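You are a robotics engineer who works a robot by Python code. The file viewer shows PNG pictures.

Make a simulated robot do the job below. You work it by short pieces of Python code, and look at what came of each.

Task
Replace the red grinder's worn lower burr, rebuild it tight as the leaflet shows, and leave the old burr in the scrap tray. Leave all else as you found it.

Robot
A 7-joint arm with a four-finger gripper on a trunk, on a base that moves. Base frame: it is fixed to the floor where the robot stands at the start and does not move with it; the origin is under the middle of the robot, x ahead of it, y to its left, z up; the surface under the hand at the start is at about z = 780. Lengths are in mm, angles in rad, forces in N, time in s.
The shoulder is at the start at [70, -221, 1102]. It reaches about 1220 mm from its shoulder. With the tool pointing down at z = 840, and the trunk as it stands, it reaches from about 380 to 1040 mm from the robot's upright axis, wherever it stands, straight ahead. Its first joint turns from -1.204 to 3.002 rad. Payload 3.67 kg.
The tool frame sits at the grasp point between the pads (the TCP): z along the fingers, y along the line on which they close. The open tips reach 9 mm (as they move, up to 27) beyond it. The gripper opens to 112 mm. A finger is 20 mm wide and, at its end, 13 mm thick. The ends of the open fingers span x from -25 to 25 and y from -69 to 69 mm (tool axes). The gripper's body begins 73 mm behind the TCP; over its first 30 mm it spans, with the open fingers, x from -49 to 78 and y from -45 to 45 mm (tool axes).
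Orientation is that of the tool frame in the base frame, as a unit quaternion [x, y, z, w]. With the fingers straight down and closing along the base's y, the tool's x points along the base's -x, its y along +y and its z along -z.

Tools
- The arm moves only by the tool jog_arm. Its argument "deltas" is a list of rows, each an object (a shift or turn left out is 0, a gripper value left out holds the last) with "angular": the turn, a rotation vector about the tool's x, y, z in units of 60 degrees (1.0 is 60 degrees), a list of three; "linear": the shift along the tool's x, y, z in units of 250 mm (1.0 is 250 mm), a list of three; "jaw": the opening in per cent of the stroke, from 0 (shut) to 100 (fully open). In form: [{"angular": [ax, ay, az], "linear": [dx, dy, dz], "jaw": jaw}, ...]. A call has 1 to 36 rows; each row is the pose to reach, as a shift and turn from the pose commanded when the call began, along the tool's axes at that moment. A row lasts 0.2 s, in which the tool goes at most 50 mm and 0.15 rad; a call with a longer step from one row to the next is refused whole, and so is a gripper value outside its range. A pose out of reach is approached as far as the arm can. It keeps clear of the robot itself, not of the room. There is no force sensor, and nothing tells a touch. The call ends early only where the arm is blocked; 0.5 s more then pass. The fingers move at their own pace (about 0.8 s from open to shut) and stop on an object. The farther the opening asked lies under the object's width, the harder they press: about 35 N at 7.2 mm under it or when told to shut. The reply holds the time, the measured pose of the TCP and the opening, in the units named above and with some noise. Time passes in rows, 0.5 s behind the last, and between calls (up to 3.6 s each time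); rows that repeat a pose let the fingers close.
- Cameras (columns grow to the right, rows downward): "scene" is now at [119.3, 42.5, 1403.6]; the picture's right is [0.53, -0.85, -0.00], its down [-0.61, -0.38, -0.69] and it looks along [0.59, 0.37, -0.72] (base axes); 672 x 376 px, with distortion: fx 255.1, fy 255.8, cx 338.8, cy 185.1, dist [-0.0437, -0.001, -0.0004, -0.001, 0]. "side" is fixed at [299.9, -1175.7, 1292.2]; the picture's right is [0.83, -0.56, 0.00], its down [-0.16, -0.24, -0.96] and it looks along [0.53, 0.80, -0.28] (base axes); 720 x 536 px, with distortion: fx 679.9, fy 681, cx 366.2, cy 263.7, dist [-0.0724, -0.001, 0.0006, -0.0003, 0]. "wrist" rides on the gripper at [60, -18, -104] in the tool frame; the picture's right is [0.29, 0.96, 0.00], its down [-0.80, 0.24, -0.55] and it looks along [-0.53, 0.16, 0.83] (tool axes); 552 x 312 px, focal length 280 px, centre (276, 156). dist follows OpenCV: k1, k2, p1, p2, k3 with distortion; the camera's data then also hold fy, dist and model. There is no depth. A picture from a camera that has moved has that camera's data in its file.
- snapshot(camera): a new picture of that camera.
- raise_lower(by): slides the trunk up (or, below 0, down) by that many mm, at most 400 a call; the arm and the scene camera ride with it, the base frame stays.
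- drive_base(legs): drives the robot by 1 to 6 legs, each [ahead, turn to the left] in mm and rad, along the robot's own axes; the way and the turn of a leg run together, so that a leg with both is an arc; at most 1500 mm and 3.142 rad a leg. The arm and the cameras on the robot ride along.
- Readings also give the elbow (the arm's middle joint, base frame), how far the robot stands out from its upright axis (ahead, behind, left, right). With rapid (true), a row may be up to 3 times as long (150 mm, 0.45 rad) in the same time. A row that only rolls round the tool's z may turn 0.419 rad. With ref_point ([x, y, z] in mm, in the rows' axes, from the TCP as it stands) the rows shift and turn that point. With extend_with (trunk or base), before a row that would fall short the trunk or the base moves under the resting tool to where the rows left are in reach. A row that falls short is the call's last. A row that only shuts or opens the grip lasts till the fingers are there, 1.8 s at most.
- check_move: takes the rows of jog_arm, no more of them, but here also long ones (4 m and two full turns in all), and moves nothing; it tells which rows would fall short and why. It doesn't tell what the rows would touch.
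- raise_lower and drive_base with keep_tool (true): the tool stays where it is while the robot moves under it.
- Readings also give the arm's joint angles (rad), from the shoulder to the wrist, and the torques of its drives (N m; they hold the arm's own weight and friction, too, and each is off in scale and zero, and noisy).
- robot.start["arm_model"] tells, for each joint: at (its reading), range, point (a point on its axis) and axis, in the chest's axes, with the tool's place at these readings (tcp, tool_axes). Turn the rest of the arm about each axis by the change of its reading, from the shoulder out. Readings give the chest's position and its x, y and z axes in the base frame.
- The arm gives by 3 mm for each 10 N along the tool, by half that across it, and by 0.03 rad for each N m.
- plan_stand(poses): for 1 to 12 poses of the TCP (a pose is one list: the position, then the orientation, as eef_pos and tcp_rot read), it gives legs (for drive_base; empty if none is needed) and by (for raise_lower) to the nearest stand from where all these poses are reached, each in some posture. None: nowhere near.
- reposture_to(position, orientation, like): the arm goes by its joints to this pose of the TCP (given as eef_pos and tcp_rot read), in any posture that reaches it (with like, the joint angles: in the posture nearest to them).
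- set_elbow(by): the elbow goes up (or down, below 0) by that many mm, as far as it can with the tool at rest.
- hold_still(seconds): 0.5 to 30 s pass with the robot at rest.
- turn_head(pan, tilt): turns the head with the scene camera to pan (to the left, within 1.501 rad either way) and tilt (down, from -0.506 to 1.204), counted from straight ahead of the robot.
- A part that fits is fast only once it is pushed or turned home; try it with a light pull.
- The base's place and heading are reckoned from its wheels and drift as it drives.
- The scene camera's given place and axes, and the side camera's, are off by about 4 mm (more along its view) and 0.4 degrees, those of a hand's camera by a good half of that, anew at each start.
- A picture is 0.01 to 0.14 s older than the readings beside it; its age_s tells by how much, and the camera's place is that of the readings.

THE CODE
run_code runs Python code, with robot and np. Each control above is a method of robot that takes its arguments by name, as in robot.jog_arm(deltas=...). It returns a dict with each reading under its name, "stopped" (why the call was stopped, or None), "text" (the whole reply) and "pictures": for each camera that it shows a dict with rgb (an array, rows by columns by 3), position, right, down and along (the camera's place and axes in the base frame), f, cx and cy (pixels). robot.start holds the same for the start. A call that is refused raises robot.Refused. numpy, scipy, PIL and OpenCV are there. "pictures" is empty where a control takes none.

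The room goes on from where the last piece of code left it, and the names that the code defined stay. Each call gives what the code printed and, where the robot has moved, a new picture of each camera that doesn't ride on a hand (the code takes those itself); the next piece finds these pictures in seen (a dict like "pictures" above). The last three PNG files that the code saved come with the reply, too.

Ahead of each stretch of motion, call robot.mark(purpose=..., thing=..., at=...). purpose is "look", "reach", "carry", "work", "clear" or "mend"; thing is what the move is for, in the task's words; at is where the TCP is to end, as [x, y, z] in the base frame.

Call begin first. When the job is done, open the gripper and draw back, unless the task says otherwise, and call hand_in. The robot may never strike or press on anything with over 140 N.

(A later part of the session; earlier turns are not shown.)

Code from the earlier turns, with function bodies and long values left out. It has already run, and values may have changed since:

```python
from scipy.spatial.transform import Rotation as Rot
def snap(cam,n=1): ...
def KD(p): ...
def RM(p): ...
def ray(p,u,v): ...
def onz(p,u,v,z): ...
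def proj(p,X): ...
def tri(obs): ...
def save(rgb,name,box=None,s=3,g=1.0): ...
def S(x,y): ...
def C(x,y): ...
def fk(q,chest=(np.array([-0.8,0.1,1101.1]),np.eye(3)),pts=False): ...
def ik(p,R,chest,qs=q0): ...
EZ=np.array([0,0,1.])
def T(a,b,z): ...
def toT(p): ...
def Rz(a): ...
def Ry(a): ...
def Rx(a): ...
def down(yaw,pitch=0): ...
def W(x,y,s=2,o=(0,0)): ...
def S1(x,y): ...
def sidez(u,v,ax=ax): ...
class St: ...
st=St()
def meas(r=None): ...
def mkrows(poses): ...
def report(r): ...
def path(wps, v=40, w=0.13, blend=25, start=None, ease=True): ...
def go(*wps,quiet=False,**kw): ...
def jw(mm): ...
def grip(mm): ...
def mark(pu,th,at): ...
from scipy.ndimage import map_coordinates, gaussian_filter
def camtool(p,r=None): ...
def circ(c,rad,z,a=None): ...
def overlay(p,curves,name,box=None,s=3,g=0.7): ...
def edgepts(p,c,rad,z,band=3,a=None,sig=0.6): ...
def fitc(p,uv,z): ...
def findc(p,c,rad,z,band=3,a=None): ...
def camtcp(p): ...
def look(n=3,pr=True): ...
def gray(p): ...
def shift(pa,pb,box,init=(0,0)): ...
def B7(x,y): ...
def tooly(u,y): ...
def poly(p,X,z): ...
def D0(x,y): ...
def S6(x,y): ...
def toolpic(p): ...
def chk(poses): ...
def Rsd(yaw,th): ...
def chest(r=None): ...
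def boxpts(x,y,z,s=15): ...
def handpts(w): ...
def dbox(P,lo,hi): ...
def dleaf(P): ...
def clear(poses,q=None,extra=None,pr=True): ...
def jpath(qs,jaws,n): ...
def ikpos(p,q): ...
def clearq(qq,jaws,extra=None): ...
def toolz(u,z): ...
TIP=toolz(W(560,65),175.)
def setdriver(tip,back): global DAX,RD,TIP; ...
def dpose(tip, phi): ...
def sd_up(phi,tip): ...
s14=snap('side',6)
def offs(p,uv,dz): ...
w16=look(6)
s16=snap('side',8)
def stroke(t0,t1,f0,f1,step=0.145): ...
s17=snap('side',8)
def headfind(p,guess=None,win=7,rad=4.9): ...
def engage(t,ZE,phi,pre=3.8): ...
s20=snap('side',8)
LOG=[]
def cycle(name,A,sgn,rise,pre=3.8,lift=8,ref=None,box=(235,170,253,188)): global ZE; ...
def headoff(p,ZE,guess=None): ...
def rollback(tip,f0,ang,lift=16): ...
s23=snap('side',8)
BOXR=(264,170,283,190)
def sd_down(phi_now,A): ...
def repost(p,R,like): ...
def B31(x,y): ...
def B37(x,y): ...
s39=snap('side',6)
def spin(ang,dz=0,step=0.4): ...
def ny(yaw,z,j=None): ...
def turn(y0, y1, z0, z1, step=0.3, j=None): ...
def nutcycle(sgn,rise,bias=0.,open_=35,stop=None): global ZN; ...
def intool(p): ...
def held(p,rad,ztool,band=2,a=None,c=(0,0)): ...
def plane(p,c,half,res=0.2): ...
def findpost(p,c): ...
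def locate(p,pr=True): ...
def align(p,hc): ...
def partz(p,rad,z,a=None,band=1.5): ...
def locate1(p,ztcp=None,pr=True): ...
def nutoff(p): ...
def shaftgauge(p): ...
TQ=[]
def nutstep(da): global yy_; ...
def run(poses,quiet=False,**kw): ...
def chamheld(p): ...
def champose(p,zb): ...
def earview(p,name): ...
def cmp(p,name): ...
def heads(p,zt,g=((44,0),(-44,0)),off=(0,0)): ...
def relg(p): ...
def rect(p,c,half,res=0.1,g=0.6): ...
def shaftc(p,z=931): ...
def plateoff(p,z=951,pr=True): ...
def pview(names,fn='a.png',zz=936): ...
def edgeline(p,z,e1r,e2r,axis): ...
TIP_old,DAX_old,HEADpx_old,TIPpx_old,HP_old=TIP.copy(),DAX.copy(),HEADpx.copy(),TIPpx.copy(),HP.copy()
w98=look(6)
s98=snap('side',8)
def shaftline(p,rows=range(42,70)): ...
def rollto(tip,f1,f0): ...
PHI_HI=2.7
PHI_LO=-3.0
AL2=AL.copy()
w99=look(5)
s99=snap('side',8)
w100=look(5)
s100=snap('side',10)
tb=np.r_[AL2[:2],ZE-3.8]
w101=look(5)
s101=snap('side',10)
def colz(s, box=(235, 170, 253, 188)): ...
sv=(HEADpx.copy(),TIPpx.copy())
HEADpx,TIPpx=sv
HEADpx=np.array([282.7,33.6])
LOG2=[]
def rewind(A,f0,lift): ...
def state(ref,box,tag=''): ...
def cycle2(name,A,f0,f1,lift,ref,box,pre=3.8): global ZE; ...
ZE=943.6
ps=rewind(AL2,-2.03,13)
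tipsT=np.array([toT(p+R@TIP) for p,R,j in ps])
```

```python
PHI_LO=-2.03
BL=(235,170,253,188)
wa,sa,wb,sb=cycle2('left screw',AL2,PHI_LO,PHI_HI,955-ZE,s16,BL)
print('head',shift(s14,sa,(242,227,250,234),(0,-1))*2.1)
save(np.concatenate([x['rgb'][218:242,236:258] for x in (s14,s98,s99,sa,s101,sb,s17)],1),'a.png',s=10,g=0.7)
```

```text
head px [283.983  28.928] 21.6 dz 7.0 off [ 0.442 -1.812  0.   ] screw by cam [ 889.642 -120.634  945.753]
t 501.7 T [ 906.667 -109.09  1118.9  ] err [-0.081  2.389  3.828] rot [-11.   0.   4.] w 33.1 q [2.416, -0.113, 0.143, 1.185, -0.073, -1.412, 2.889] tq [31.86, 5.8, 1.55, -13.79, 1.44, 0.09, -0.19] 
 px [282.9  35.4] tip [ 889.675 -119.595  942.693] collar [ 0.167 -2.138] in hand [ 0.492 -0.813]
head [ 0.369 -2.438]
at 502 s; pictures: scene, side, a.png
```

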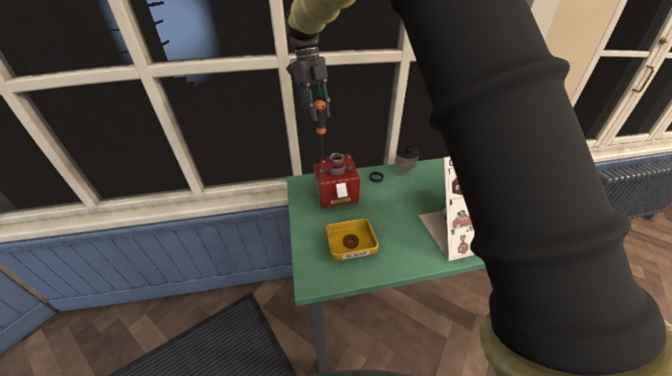

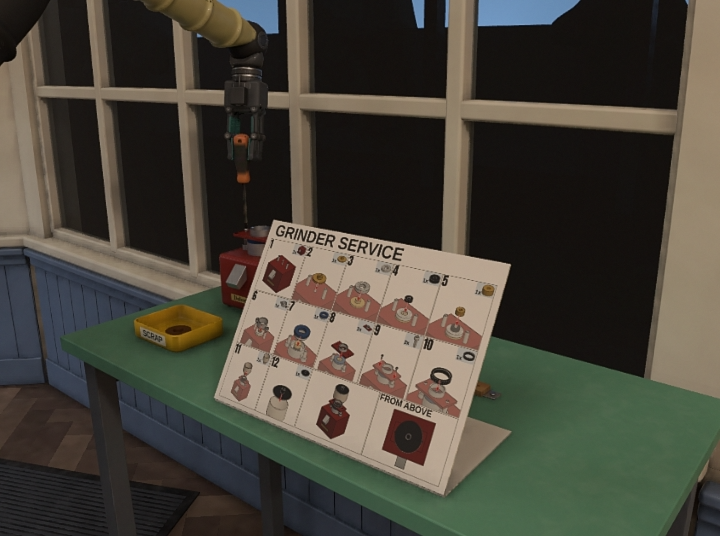

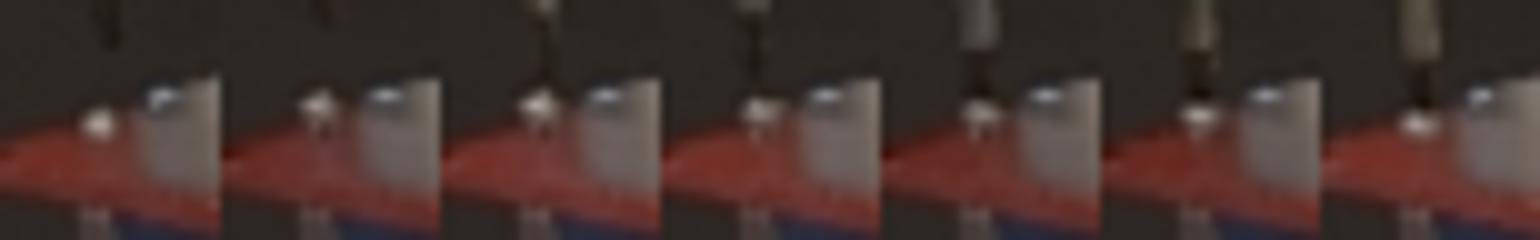

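```python
save(np.concatenate([x['rgb'][15:110,255:305] for x in (w98,w99,w101,wa,wb)],1),'a.png',s=6,g=0.7)
def coltop(p):
    im=p['rgb'];f=im[...,0]/np.maximum(im[...,1],1);return None
for nm,p in [('w99',w99),('w100',w100),('w101',w101),('wa',wa),('wb',wb)]:
    print(nm,'hole',shift(w98,p,(255,165,282,186)),'collar band',shift(w98,p,(262,90,288,108)),shaftline(p))
print(st.r["joints allow a turn about the tool's z of"])
```

```text
w99 hole [-0.419  0.231] collar band [ 0.503 -0.402] [ -0.131 280.763]
w100 hole [-0.245 -0.144] collar band [ 0.474 -0.364] [ -0.106 280.263]
w101 hole [ 0.171 -0.235] collar band [-0.263 -0.26 ] [ -0.086 280.876]
wa hole [ 0.823 -0.075] collar band [-4.789  0.031] [ -0.128 275.531]
wb hole [ 0.492 -0.813] collar band [-0.508 -0.207] [ -0.08 280.55]
[0.175, -6.283]
at 502 s; pictures: a.png
```

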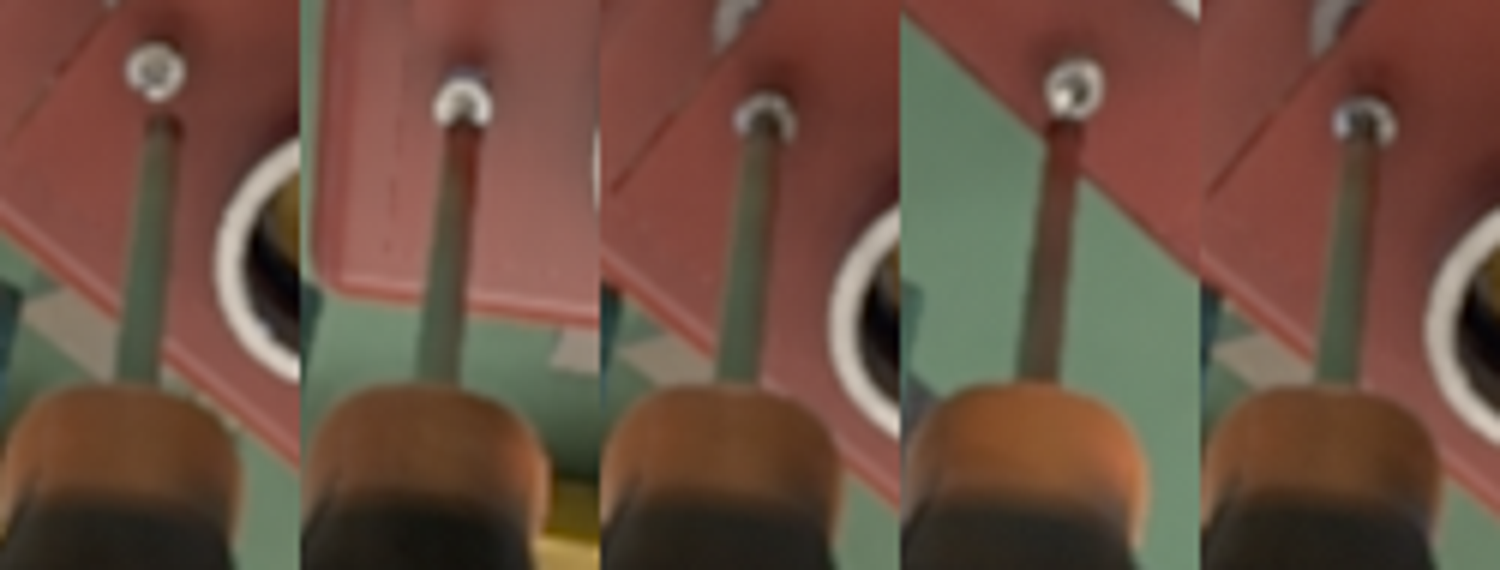

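```python
HEADpx=np.array([282.7,34.0]);HP=toolz(HEADpx,174.0)
def headz(s):
    im=s['rgb'];f=(im[...,1]+im[...,2])/2-0.45*im[...,0];f=np.clip(f[225:235,242:250]-22,0,None)
    yy,xx=np.mgrid[225:235,242:250];return round((f*xx).sum()/f.sum(),2),round((f*yy).sum()/f.sum(),2)
wa,sa,wb,sb=cycle2('left screw',AL2,PHI_LO,PHI_HI,955-ZE,s16,BL)
print('head',shift(s14,sa,(242,227,250,234),(0,-1))*2.1)
print([headz(x) for x in (s14,s98,s99,LOG2[0][1],sa)],[headz(x) for x in (s16,s17,s100,s101,LOG2[0][3],sb)])
save(np.concatenate([x['rgb'][218:242,236:258] for x in (s14,s99,LOG2[0][1],sa,s101,LOG2[0][3],sb,s17)],1),'a.png',s=9,g=0.7)
```

```text
head px [285.83   29.555] 21.4 dz 7.0 off [-0.887 -2.879  0.   ] screw by cam [ 890.698 -122.115  945.157]
t 513.2 T [ 906.608 -111.905 1118.   ] err [-0.14  -0.427  3.531] rot [5. 1. 4.] w 33.1 q [2.419, -0.115, 0.126, 1.189, -0.045, -1.407, 2.869] tq [35.91, 7.93, -1.33, -15.46, -0.04, -0.45, -0.04] 
 px [282.9  35.8] tip [ 890.04  -118.987  941.787] collar [ 1.136 -1.348] in hand [ 0.363 -0.55 ]
head [-0.175 -1.828]
[(np.float64(245.53), np.float64(229.75)), (np.float64(245.31), np.float64(228.01)), (np.float64(245.35), np.float64(228.02)), (np.float64(245.43), np.float64(228.5)), (np.float64(245.36), np.float64(228.86))] [(np.float64(245.41), np.float64(229.99)), (np.float64(245.3), np.float64(229.88)), (np.float64(245.24), np.float64(228.19)), (np.float64(245.67), np.float64(228.85)), (np.float64(245.5), np.float64(229.0)), (np.float64(245.57), np.float64(229.02))]
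at 513 s; pictures: scene, side, a.png
```

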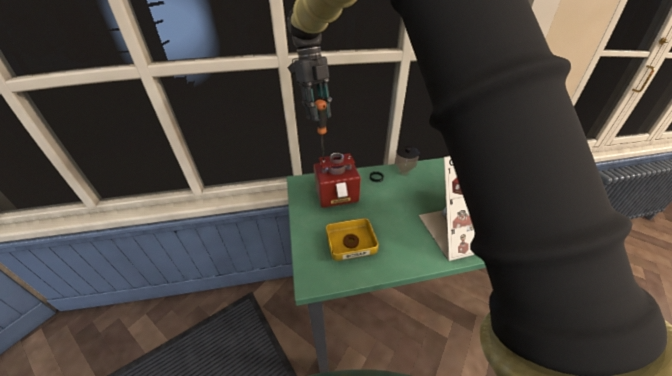

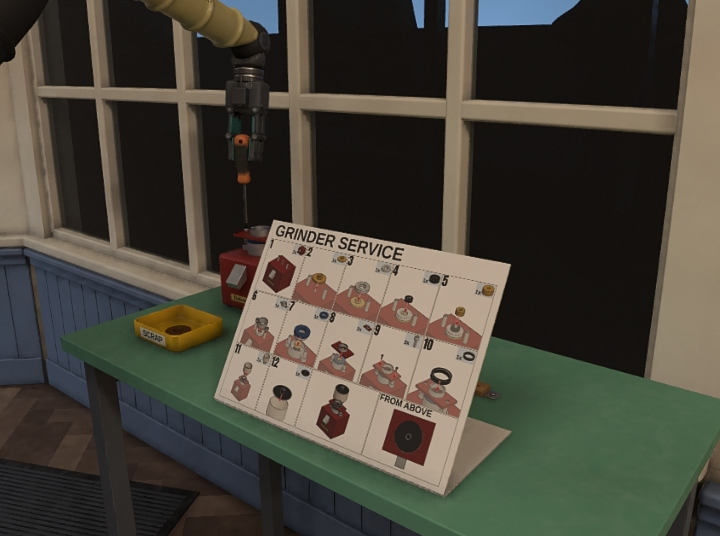

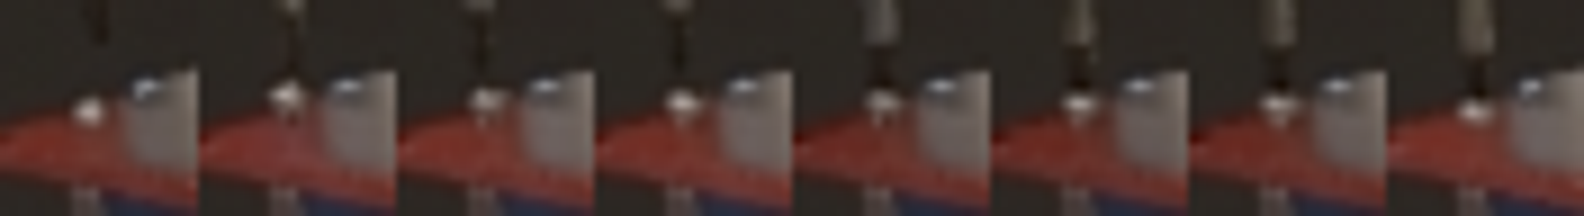

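```python
HOV=T(-0.2,-2.0,0)
def cycle2(name,A,f0,f1,lift,ref,box,pre=3.8,hov=None):
    global ZE
    hov=HOV if hov is None else hov
    mark('work',name,dpose(np.r_[A[:2],ZE],f1)[0])
    ps=rewind(A,f0,lift);ps[-1]=(ps[-1][0]+hov,)+ps[-1][1:];ps[-2]=(ps[-2][0]+hov,)+ps[-2][1:]
    run(ps,quiet=True);st.phi=f0
    wa=look(3,False);sa=snap('side',10);d=headoff(wa,ZE)
    if np.linalg.norm(d)>4: raise RuntimeError('head not where expected')
    tp=np.r_[A[:2],ZE];t=tp+hov+(d*0.7 if np.linalg.norm(d)>0.7 else 0);tb=tp-EZ*pre;rise=-0.8*(f1-f0)/(2*np.pi)
    sk=stroke(tb,tb+EZ*rise,f0,f1,0.148)
    sk=[(p+(t-tp)*max(0,1-(i+1)/8),R,j) for i,(p,R,j) in enumerate(sk)]
    ps=engage(t,ZE,f0,pre)+sk
    run(ps[:36],quiet=len(ps)>36)
    if len(ps)>36: run(ps[36:])
    st.phi=f1;ZE+=rise
    wb,sb=state(ref,box);LOG2.append((wa,sa,wb,sb));return wa,sa,wb,sb
ZE-=0.3
wa,sa,wb,sb=cycle2('left screw',AL2,PHI_LO,PHI_HI,955-ZE,s16,BL)
print('head',shift(s14,sa,(242,227,250,234),(0,-1))*2.1,headz(sa),headz(sb),ZE)
save(np.concatenate([x['rgb'][218:242,236:258] for x in (s14,s99,LOG2[1][1],sa,s101,LOG2[1][3],sb,s17)],1),'a.png',s=9,g=0.7)
```

```text
head px [280.578  32.444] 19.1 dz 6.2 off [0.986 2.223 0.   ] screw by cam [ 889.955 -119.908  943.927]
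t 524.8 T [ 907.113 -109.337 1117.5  ] err [0.365 2.141 3.933] rot [-3.  3. -1.] w 33.1 q [2.416, -0.12, 0.122, 1.187, -0.047, -1.408, 2.878] tq [34.05, 7.52, -0.1, -14.63, 0.01, 0.03, -0.03] 
 px [282.9  35.8] tip [ 889.741 -118.456  940.764] collar [ 0.316 -1.038] in hand [ 0.512 -1.152]
head [ 0.023 -1.774] (np.float64(245.47), np.float64(228.78)) (np.float64(245.39), np.float64(229.48)) 941.4932730860208
at 525 s; pictures: scene, side, a.png
```

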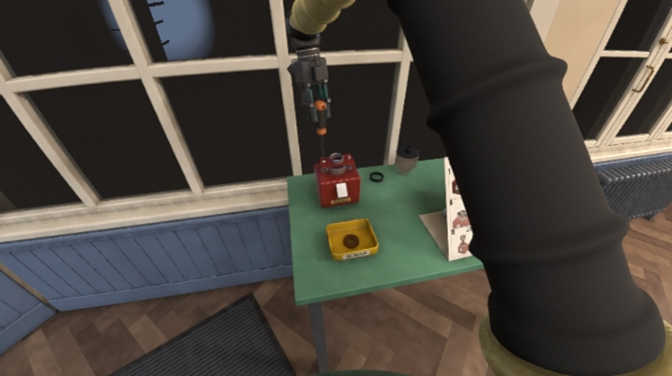

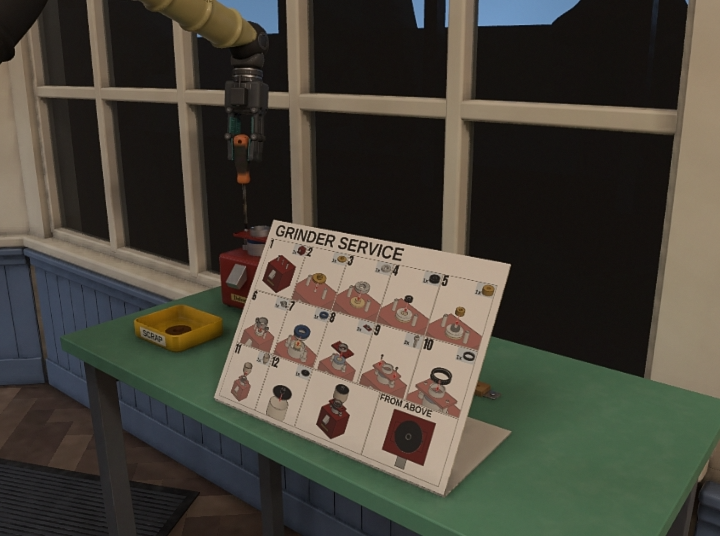

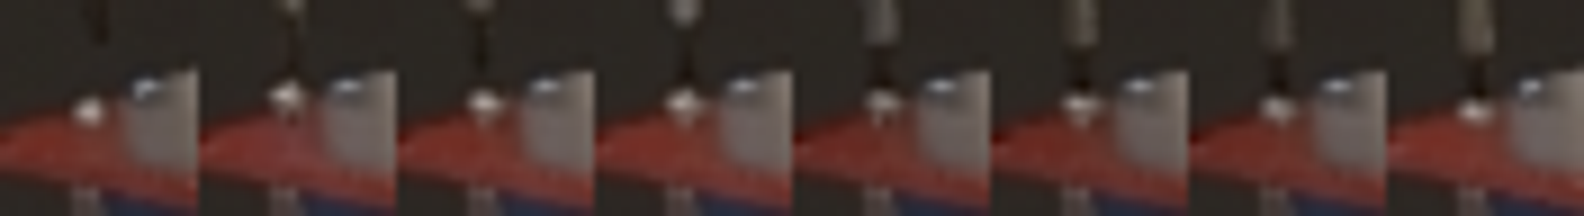

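```python
HOV=T(0,-0.8,0);HEADpx=np.array([282.8,34.6]);HP=toolz(HEADpx,174.0)
ZE=941.2
wa,sa,wb,sb=cycle2('left screw',AL2,PHI_LO,PHI_HI,955-ZE,s16,BL)
print('head',shift(s14,sa,(242,227,250,234),(0,-1))*2.1,headz(sa),headz(sb),ZE)
save(np.concatenate([x['rgb'][218:242,236:258] for x in (s14,s99,LOG2[2][1],sa,s101,LOG2[2][3],sb,s17)],1),'a.png',s=9,g=0.7)
save(np.concatenate([x['rgb'][15:200,245:305] for x in (w98,wa,wb)],1),'b.png',s=5,g=0.7)
```

```text
head px [281.44   31.932] 21.4 dz 6.0 off [1.199 0.932 0.   ] screw by cam [ 889.23  -119.756  942.587]
t 536.3 T [ 906.316 -108.873 1115.5  ] err [-0.431  2.606  2.828] rot [-3.  3.  1.] w 33.1 q [2.414, -0.11, 0.14, 1.185, -0.065, -1.41, 2.887] tq [32.45, 8.22, -0.08, -12.95, -0.03, -0.18, -0.01] 
 px [282.8  36. ] tip [ 889.936 -117.823  940.213] collar [ 0.776 -0.237] in hand [ 0.924 -1.353]
head [ 0.173 -0.83 ] (np.float64(245.41), np.float64(229.19)) (np.float64(245.45), np.float64(229.81)) 940.5977576953403
at 536 s; pictures: scene, side, a.png, b.png
```

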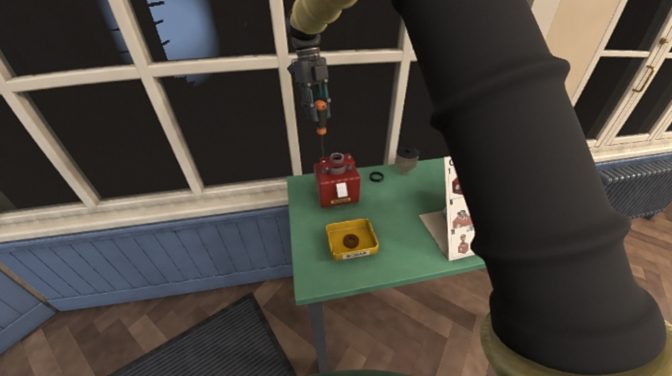

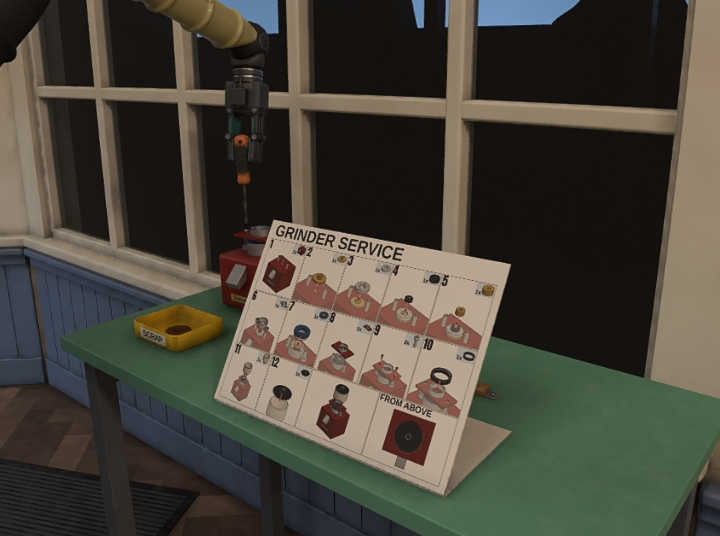

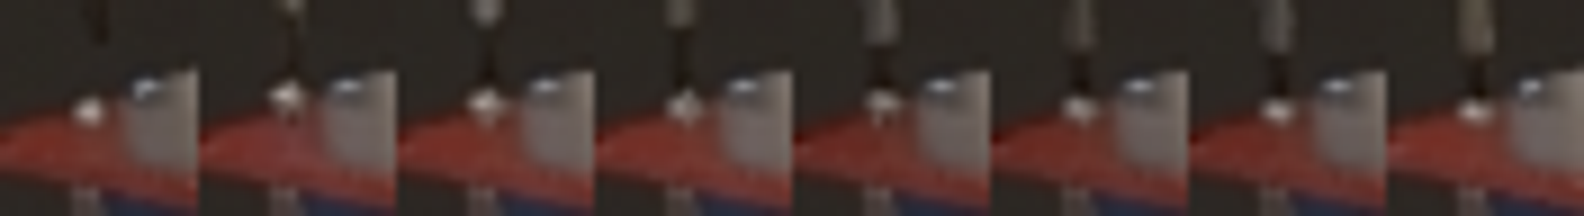

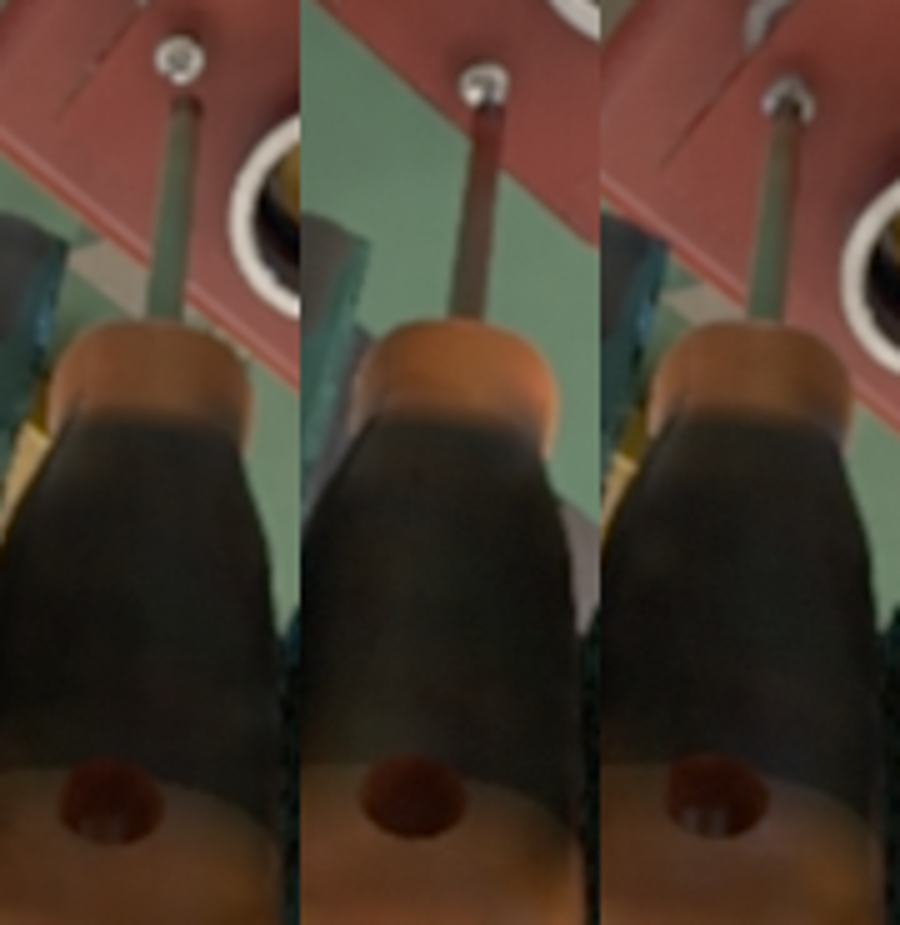

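```python
TQS=[]
def stepturn(A,da,ref,box,pre=3.8,off=0):
    global ZE
    tb=np.r_[A[:2],ZE-pre];rise=-0.8*da/(2*np.pi);n=int(np.ceil(abs(da)/0.148))
    ps=[(*dpose(tb+EZ*rise*i/n+off*(1-i/n),st.phi+da*i/n),st.jaw) for i in range(1,n+1)]
    run(ps,quiet=True);st.phi+=da;ZE+=rise
    wb=look(2,False);sb=snap('side',8);m,Rm=meas();a,R=camtcp(wb)
    lag=np.mean([Rot.from_matrix(X@st.R.T).as_rotvec()[2] for X in (Rm,R)])
    tq=st.r['joint torques']
    print('phi %.2f tq7 %.2f tq56'%(st.phi,tq[6]),tq[4:6],'lag %.0f'%(1000*lag),'tipz %.1f'%((m+Rm@TIP+a+R@TIP)[2]/2),'collar',(shift(ref,sb,box)*2.1).round(2),'hole',shift(w98,wb,(255,165,282,186)).round(2),'w',st.r['gripper_width'],'px',headfind(wb)[0])
    TQS.append((st.phi,tq[6],lag,wb,sb));return tq[6],lag
def reenter(name,A,f0,lift,pre=3.8):
    mark('work',name,dpose(np.r_[A[:2],ZE],PHI_HI)[0])
    ps=rewind(A,f0,lift);ps[-1]=(ps[-1][0]+HOV,)+ps[-1][1:];ps[-2]=(ps[-2][0]+HOV,)+ps[-2][1:]
    run(ps,quiet=True);st.phi=f0
    wa=look(3,False);sa=snap('side',10);d=headoff(wa,ZE)
    if np.linalg.norm(d)>4: raise RuntimeError('head not where expected')
    off=HOV+(d*0.7 if np.linalg.norm(d)>0.7 else 0)
    return wa,sa,off
def entersteps(A,off,da,ref,box,pre=3.8):
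    global ZE
    tp=np.r_[A[:2],ZE]
    run(engage(tp+off,ZE,st.phi,pre),quiet=True) if da==0 else None
ZE=940.4
wa,sa,off=reenter('left screw',AL2,PHI_LO,955-ZE)
print('head',shift(s14,sa,(242,227,250,234),(0,-1))*2.1,headz(sa))
run(engage(np.r_[AL2[:2],ZE]+off,ZE,st.phi,3.8),quiet=True)
tq,lag=stepturn(AL2,1.18,s16,BL,off=off)
while st.phi<PHI_HI-0.05 and abs(tq)<0.25:
    tq,lag=stepturn(AL2,min(0.59,PHI_HI-st.phi),s16,BL)
```

```text
head px [283.689  30.475] 21.3 dz 7.6 off [ 0.24 -1.03  0.  ] screw by cam [ 890.833 -120.828  943.286]
head [ 0.181 -0.566] (np.float64(245.59), np.float64(229.52))
phi -0.85 tq7 -0.10 tq56 [1.01, -0.08] lag 1 tipz 940.3 collar [1.27 0.68] hole [0.52 0.53] w 33.1 px [284.4  32.2]
phi -0.26 tq7 0.02 tq56 [1.17, -0.16] lag -1 tipz 940.3 collar [-0.3   0.67] hole [1.16 1.21] w 33.1 px [283.4  32.2]
phi 0.33 tq7 -0.05 tq56 [0.98, 0.28] lag -2 tipz 940.2 collar [-0.99  0.71] hole [-0.12  1.48] w 33.1 px [282.6  33.4]
phi 0.92 tq7 0.00 tq56 [0.16, 0.07] lag 1 tipz 940.4 collar [-1.51  0.65] hole [-0.91 -0.46] w 33.1 px [280.2  35. ]
phi 1.51 tq7 0.03 tq56 [0.89, -0.02] lag -1 tipz 940.5 collar [-2.    0.51] hole [ 1.37 -1.41] w 33.1 px [280.2  35.4]
phi 2.10 tq7 -0.16 tq56 [-0.02, -0.31] lag 0 tipz 939.3 collar [-0.24  0.15] hole [ 0.84 -1.91] w 33.1 px [282.8  34.8]
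phi 2.69 tq7 -0.12 tq56 [0.07, 0.03] lag 2 tipz 940.0 collar [1.05 0.25] hole [ 0.96 -1.45] w 33.1 px [282.8  36.2]
at 551 s; pictures: scene, side
```

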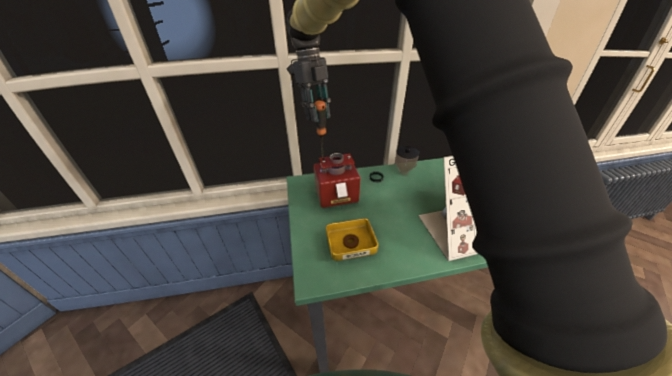

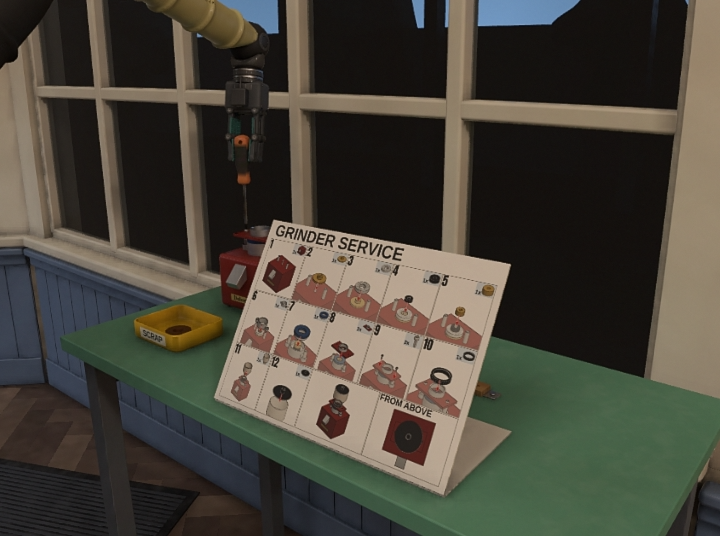

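```python
ZE=940.0
wa,sa,off=reenter('left screw',AL2,PHI_LO,955-ZE)
print('head',shift(s14,sa,(242,227,250,234),(0,-1))*2.1,headz(sa))
run(engage(np.r_[AL2[:2],ZE]+off,ZE,st.phi,3.8),quiet=True)
tq,lag=stepturn(AL2,0.59,s16,BL,off=off)
while st.phi<0.8 and abs(tq)<0.25 and abs(lag)<0.008:
    tq,lag=stepturn(AL2,0.44,s16,BL)
save(np.concatenate([x[3]['rgb'][15:200,245:305] for x in TQS[-5:]],1),'b.png',s=4.5,g=0.7)
```

```text
head px [283.828  32.076] 23.6 dz 5.6 off [-0.406 -0.65   0.   ] screw by cam [ 890.208 -121.628  941.752]
head [0.032 0.262] (np.float64(245.44), np.float64(229.87))
phi -1.44 tq7 -0.12 tq56 [0.86, -0.3] lag -1 tipz 940.7 collar [1.1  1.11] hole [1.72 0.  ] w 33.1 px [284.2  32.8]
phi -1.00 tq7 0.05 tq56 [1.53, -0.57] lag -3 tipz 940.1 collar [0.85 1.38] hole [0.64 0.45] w 33.1 px [285.  32.]
phi -0.56 tq7 -0.12 tq56 [1.39, -0.49] lag 1 tipz 939.2 collar [0.15 1.46] hole [1.18 0.66] w 33.1 px [284.2  31.8]
phi -0.12 tq7 -0.04 tq56 [1.39, 0.22] lag 2 tipz 939.9 collar [-0.44  1.3 ] hole [-1.67  3.12] w 33.1 px [283.6  31.8]
phi 0.32 tq7 -0.13 tq56 [1.32, 0.27] lag -1 tipz 939.6 collar [-1.07  1.41] hole [0.3  0.44] w 33.1 px [283.6  32.6]
phi 0.76 tq7 -0.12 tq56 [-0.03, 0.05] lag -1 tipz 939.4 collar [-1.89  1.27] hole [ 1.21 -1.26] w 33.1 px [280.2  35.2]
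phi 1.20 tq7 0.00 tq56 [0.16, -0.11] lag -0 tipz 940.3 collar [-1.92  1.08] hole [-1.12 -0.56] w 33.1 px [280.2  36.2]
at 563 s; pictures: scene, side, b.png
```

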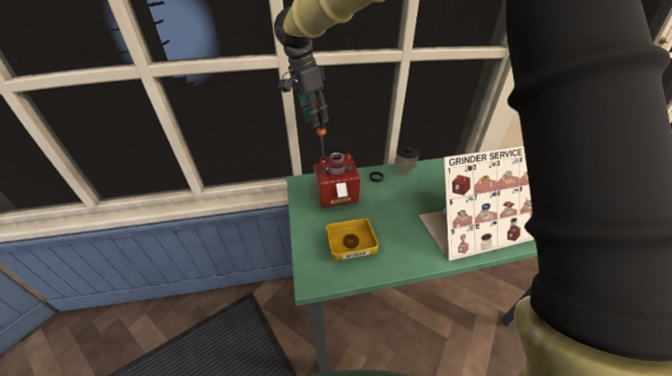

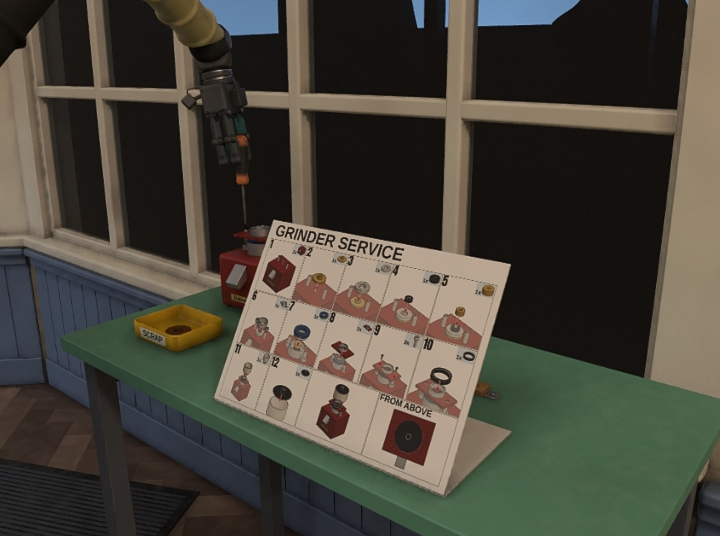

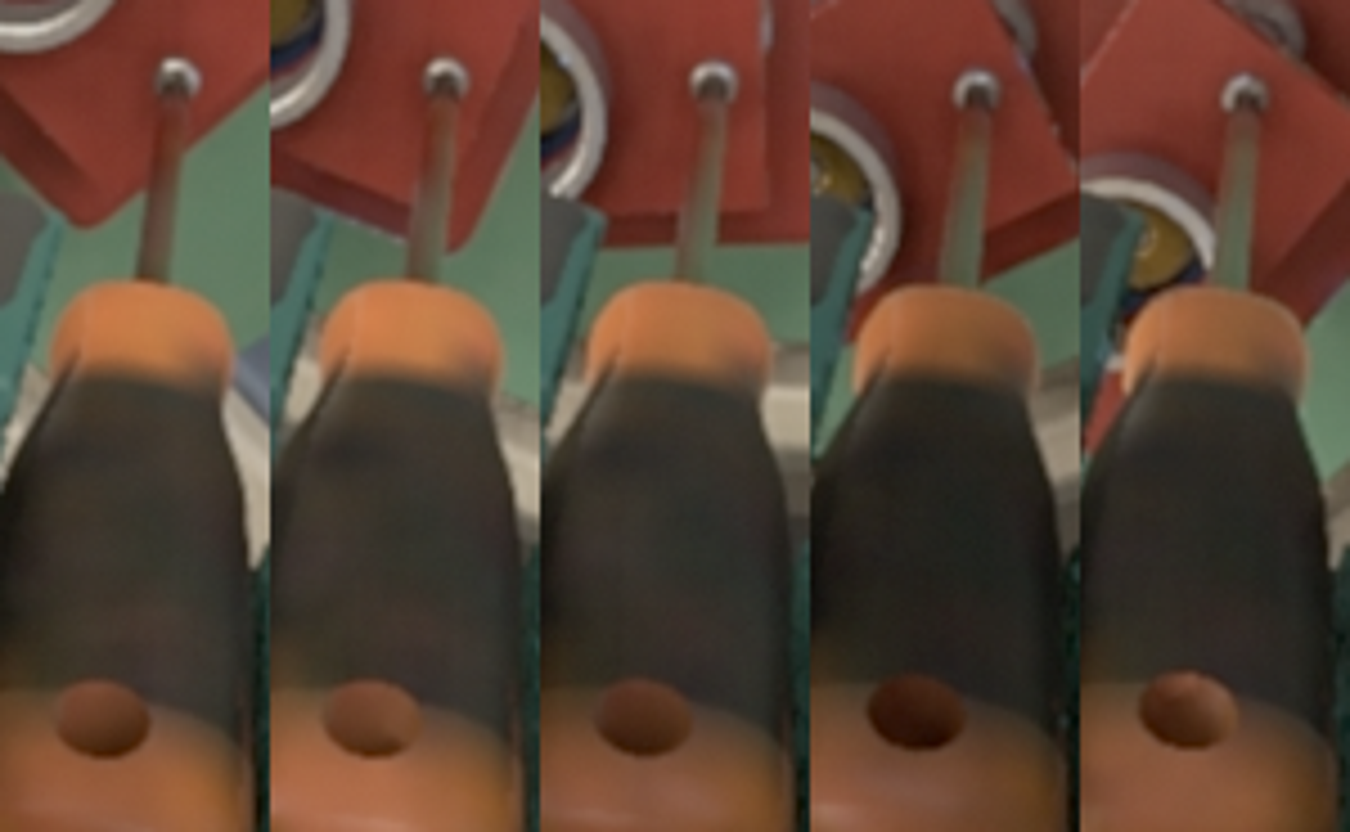

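```python
tq,lag=0,0
while st.phi<PHI_HI-0.05 and abs(tq)<0.25 and abs(lag)<0.008:
    tq,lag=stepturn(AL2,min(0.5,PHI_HI-st.phi),s16,BL)
save(np.concatenate([x[3]['rgb'][15:200,245:305] for x in TQS[-3:]+TQS[4:7]],1),'b.png',s=4.5,g=0.7)
save(np.concatenate([x['rgb'][170:242,232:258] for x in [s16,s17,TQS[6][4]]+[y[4] for y in TQS[-3:]]],1),'a.png',s=9,g=0.7)
```

```text
phi 1.70 tq7 0.11 tq56 [-0.12, -0.28] lag 2 tipz 940.7 collar [-0.93  1.13] hole [ 1.41 -1.95] w 33.1 px [280.2  35. ]
phi 2.20 tq7 0.13 tq56 [0.23, -0.07] lag 8 tipz 939.4 collar [0.14 0.79] hole [ 0.22 -1.9 ] w 33.1 px [280.2  34.8]
phi 2.70 tq7 0.45 tq56 [0.59, -0.08] lag 15 tipz 939.5 collar [1.09 0.77] hole [ 1.18 -1.68] w 33.1 px [282.8  36. ]
at 567 s; pictures: scene, side, b.png, a.png
```

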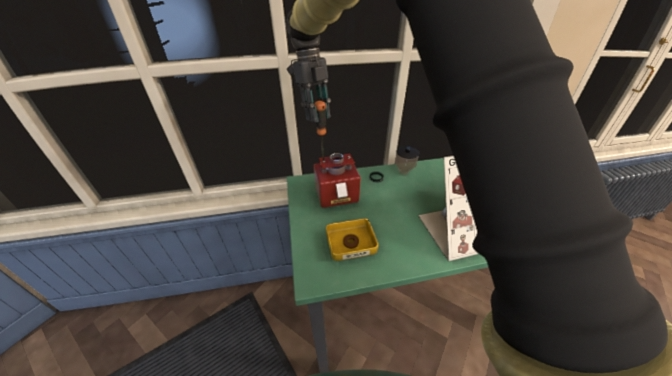

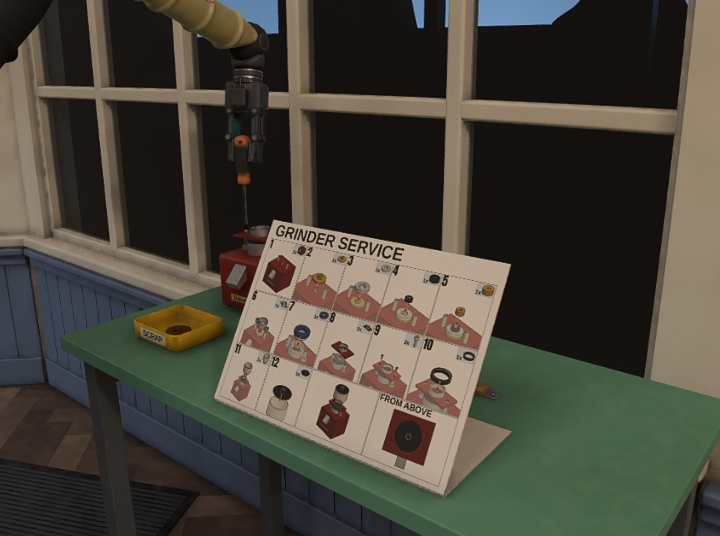

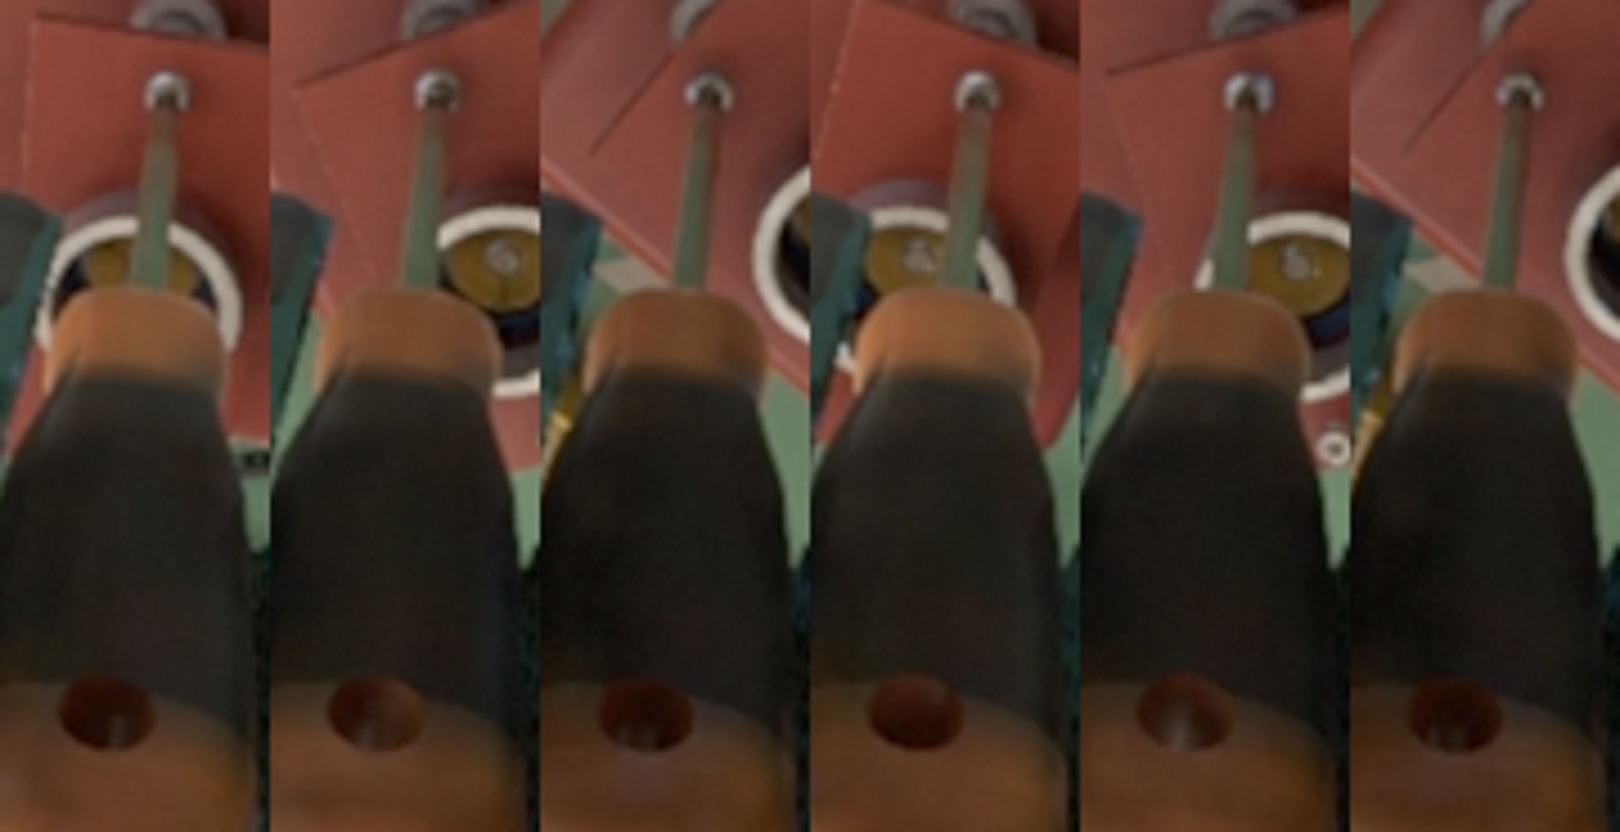

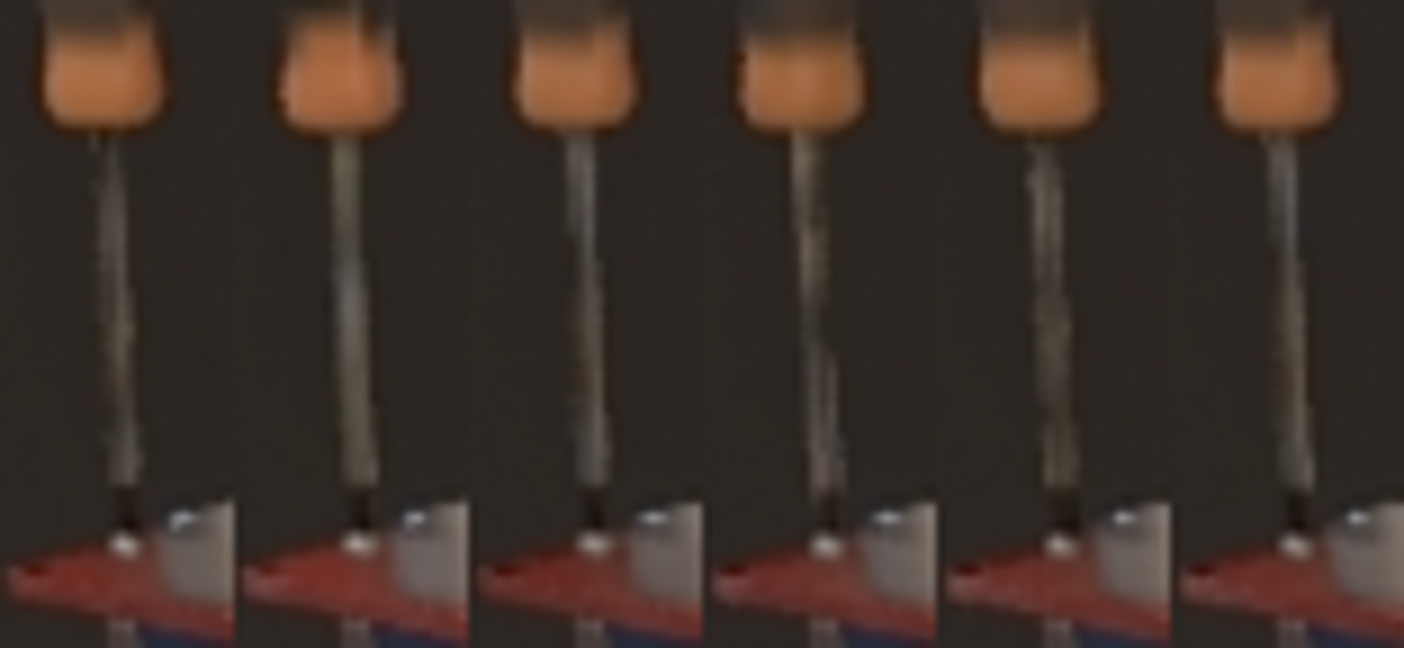

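```python
print(st.r["joints allow a turn about the tool's z of"],st.r['joint angles'])
tq,lag=stepturn(AL2,0.14,s16,BL)
print(st.r["joints allow a turn about the tool's z of"],st.r['joint angles'])
print('body',shift(s39,TQS[-1][4],(217,252,250,300))*2.1)
```

```text
[0.175, -6.283] [2.412, -0.098, 0.161, 1.189, -0.089, -1.407, 2.889]
phi 2.84 tq7 0.60 tq56 [0.16, -0.25] lag 15 tipz 939.8 collar [1.51 0.75] hole [ 1.42 -0.92] w 33.1 px [282.8  36.2]
[0.175, -6.283] [2.414, -0.136, 0.075, 1.183, 0.023, -1.412, 2.953]
body [ 0.037 -0.046]
at 568 s; pictures: scene, side
```

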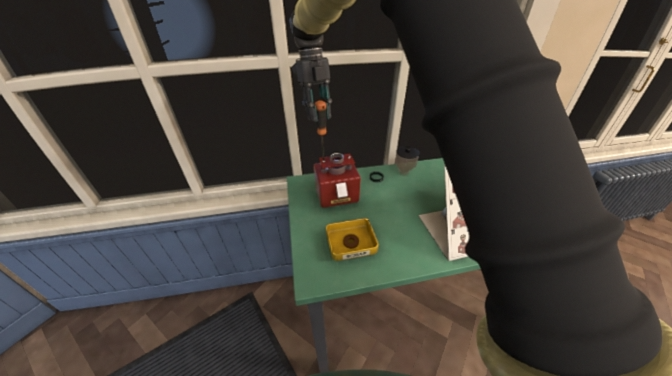

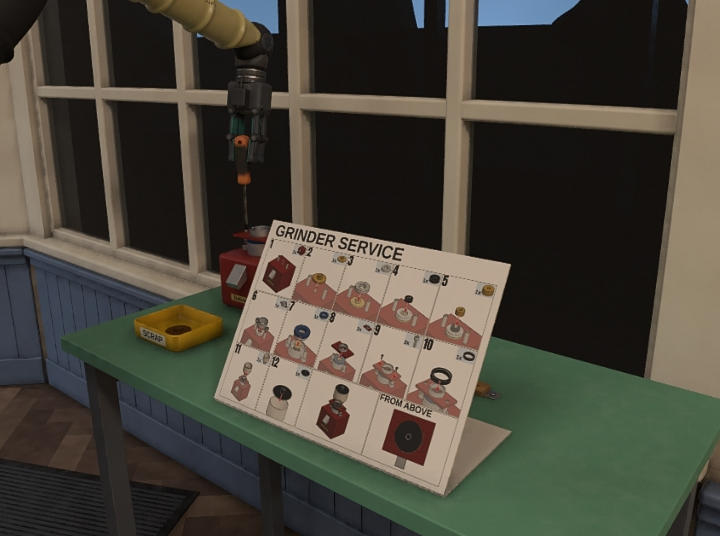

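```python
print(TQ)
tb=np.r_[AL2[:2],ZE-3.8]
r=chk([(*dpose(tb,st.phi+0.14),st.jaw),(*dpose(tb,st.phi+0.28),st.jaw)])
if 'every row' in r['text']:
    tq,lag=stepturn(AL2,0.2,s16,BL)
    print(st.r['joint angles'],'body',shift(s39,TQS[-1][4],(217,252,250,300))*2.1)
    save(np.concatenate([x[3]['rgb'][15:200,235:315] for x in TQS[-3:]],1),'b.png',s=4.5,g=0.7)
```

```text
[]
would fall short: row 2 (row 2: the arm would meet the robot's body; short by 1.0 mm and 0.052 rad; another posture of the arm reaches the last pose; with extend_with the robot looks for a place from which the rows are in reach)
at 568 s; pictures: scene, side
```

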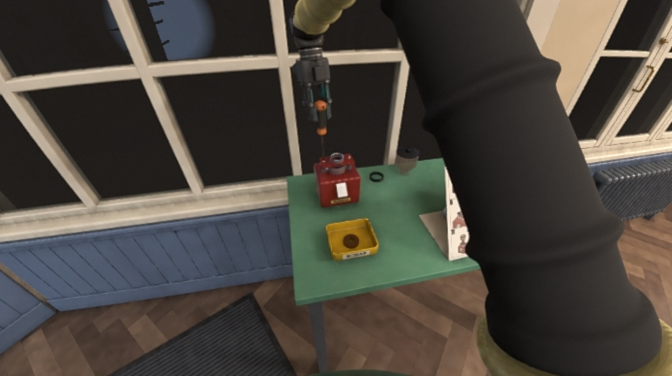

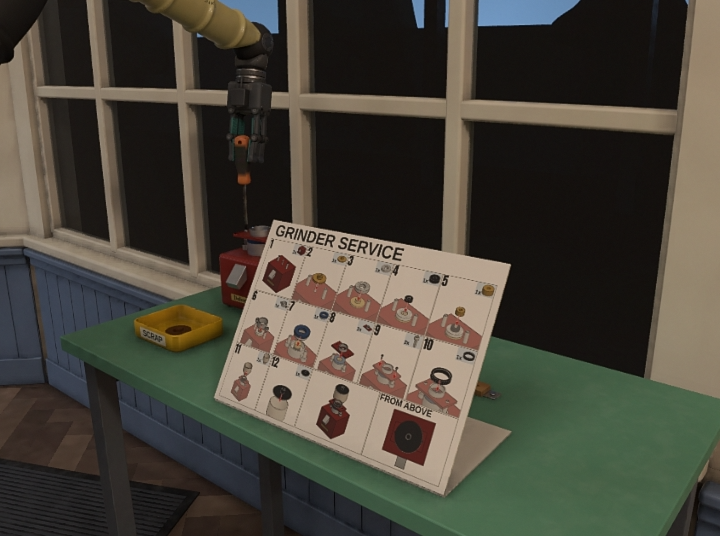

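```python
tq,lag=stepturn(AL2,0.14,s16,BL)
print(st.r['joint angles'],'body',shift(s39,TQS[-1][4],(217,252,250,300))*2.1)
save(np.concatenate([x[3]['rgb'][15:200,235:315] for x in TQS[-3:]],1),'b.png',s=4.5,g=0.7)
print([robot.snapshot(camera='wrist')['joint torques'][6] for i in range(8)])
```

```text
phi 2.98 tq7 0.38 tq56 [-0.14, 0.06] lag 11 tipz 938.9 collar [1.75 0.81] hole [ 0.84 -0.85] w 33.1 px [282.8  35.8]
[2.412, -0.204, -0.051, 1.178, 0.175, -1.428, 3.0] body [ 0.045 -0.005]
Traceback (most recent call last):
  File "code143", line 5, in <module>
    print([robot.snapshot(camera='wrist')['joint torques'][6] for i in range(8)])
           ~~~~~~~~~~~~~~~~~~~~~~~~~~~~~~^^^^^^^^^^^^^^^^^
KeyError: 'joint torques'
at 568 s; pictures: scene, side, b.png
```

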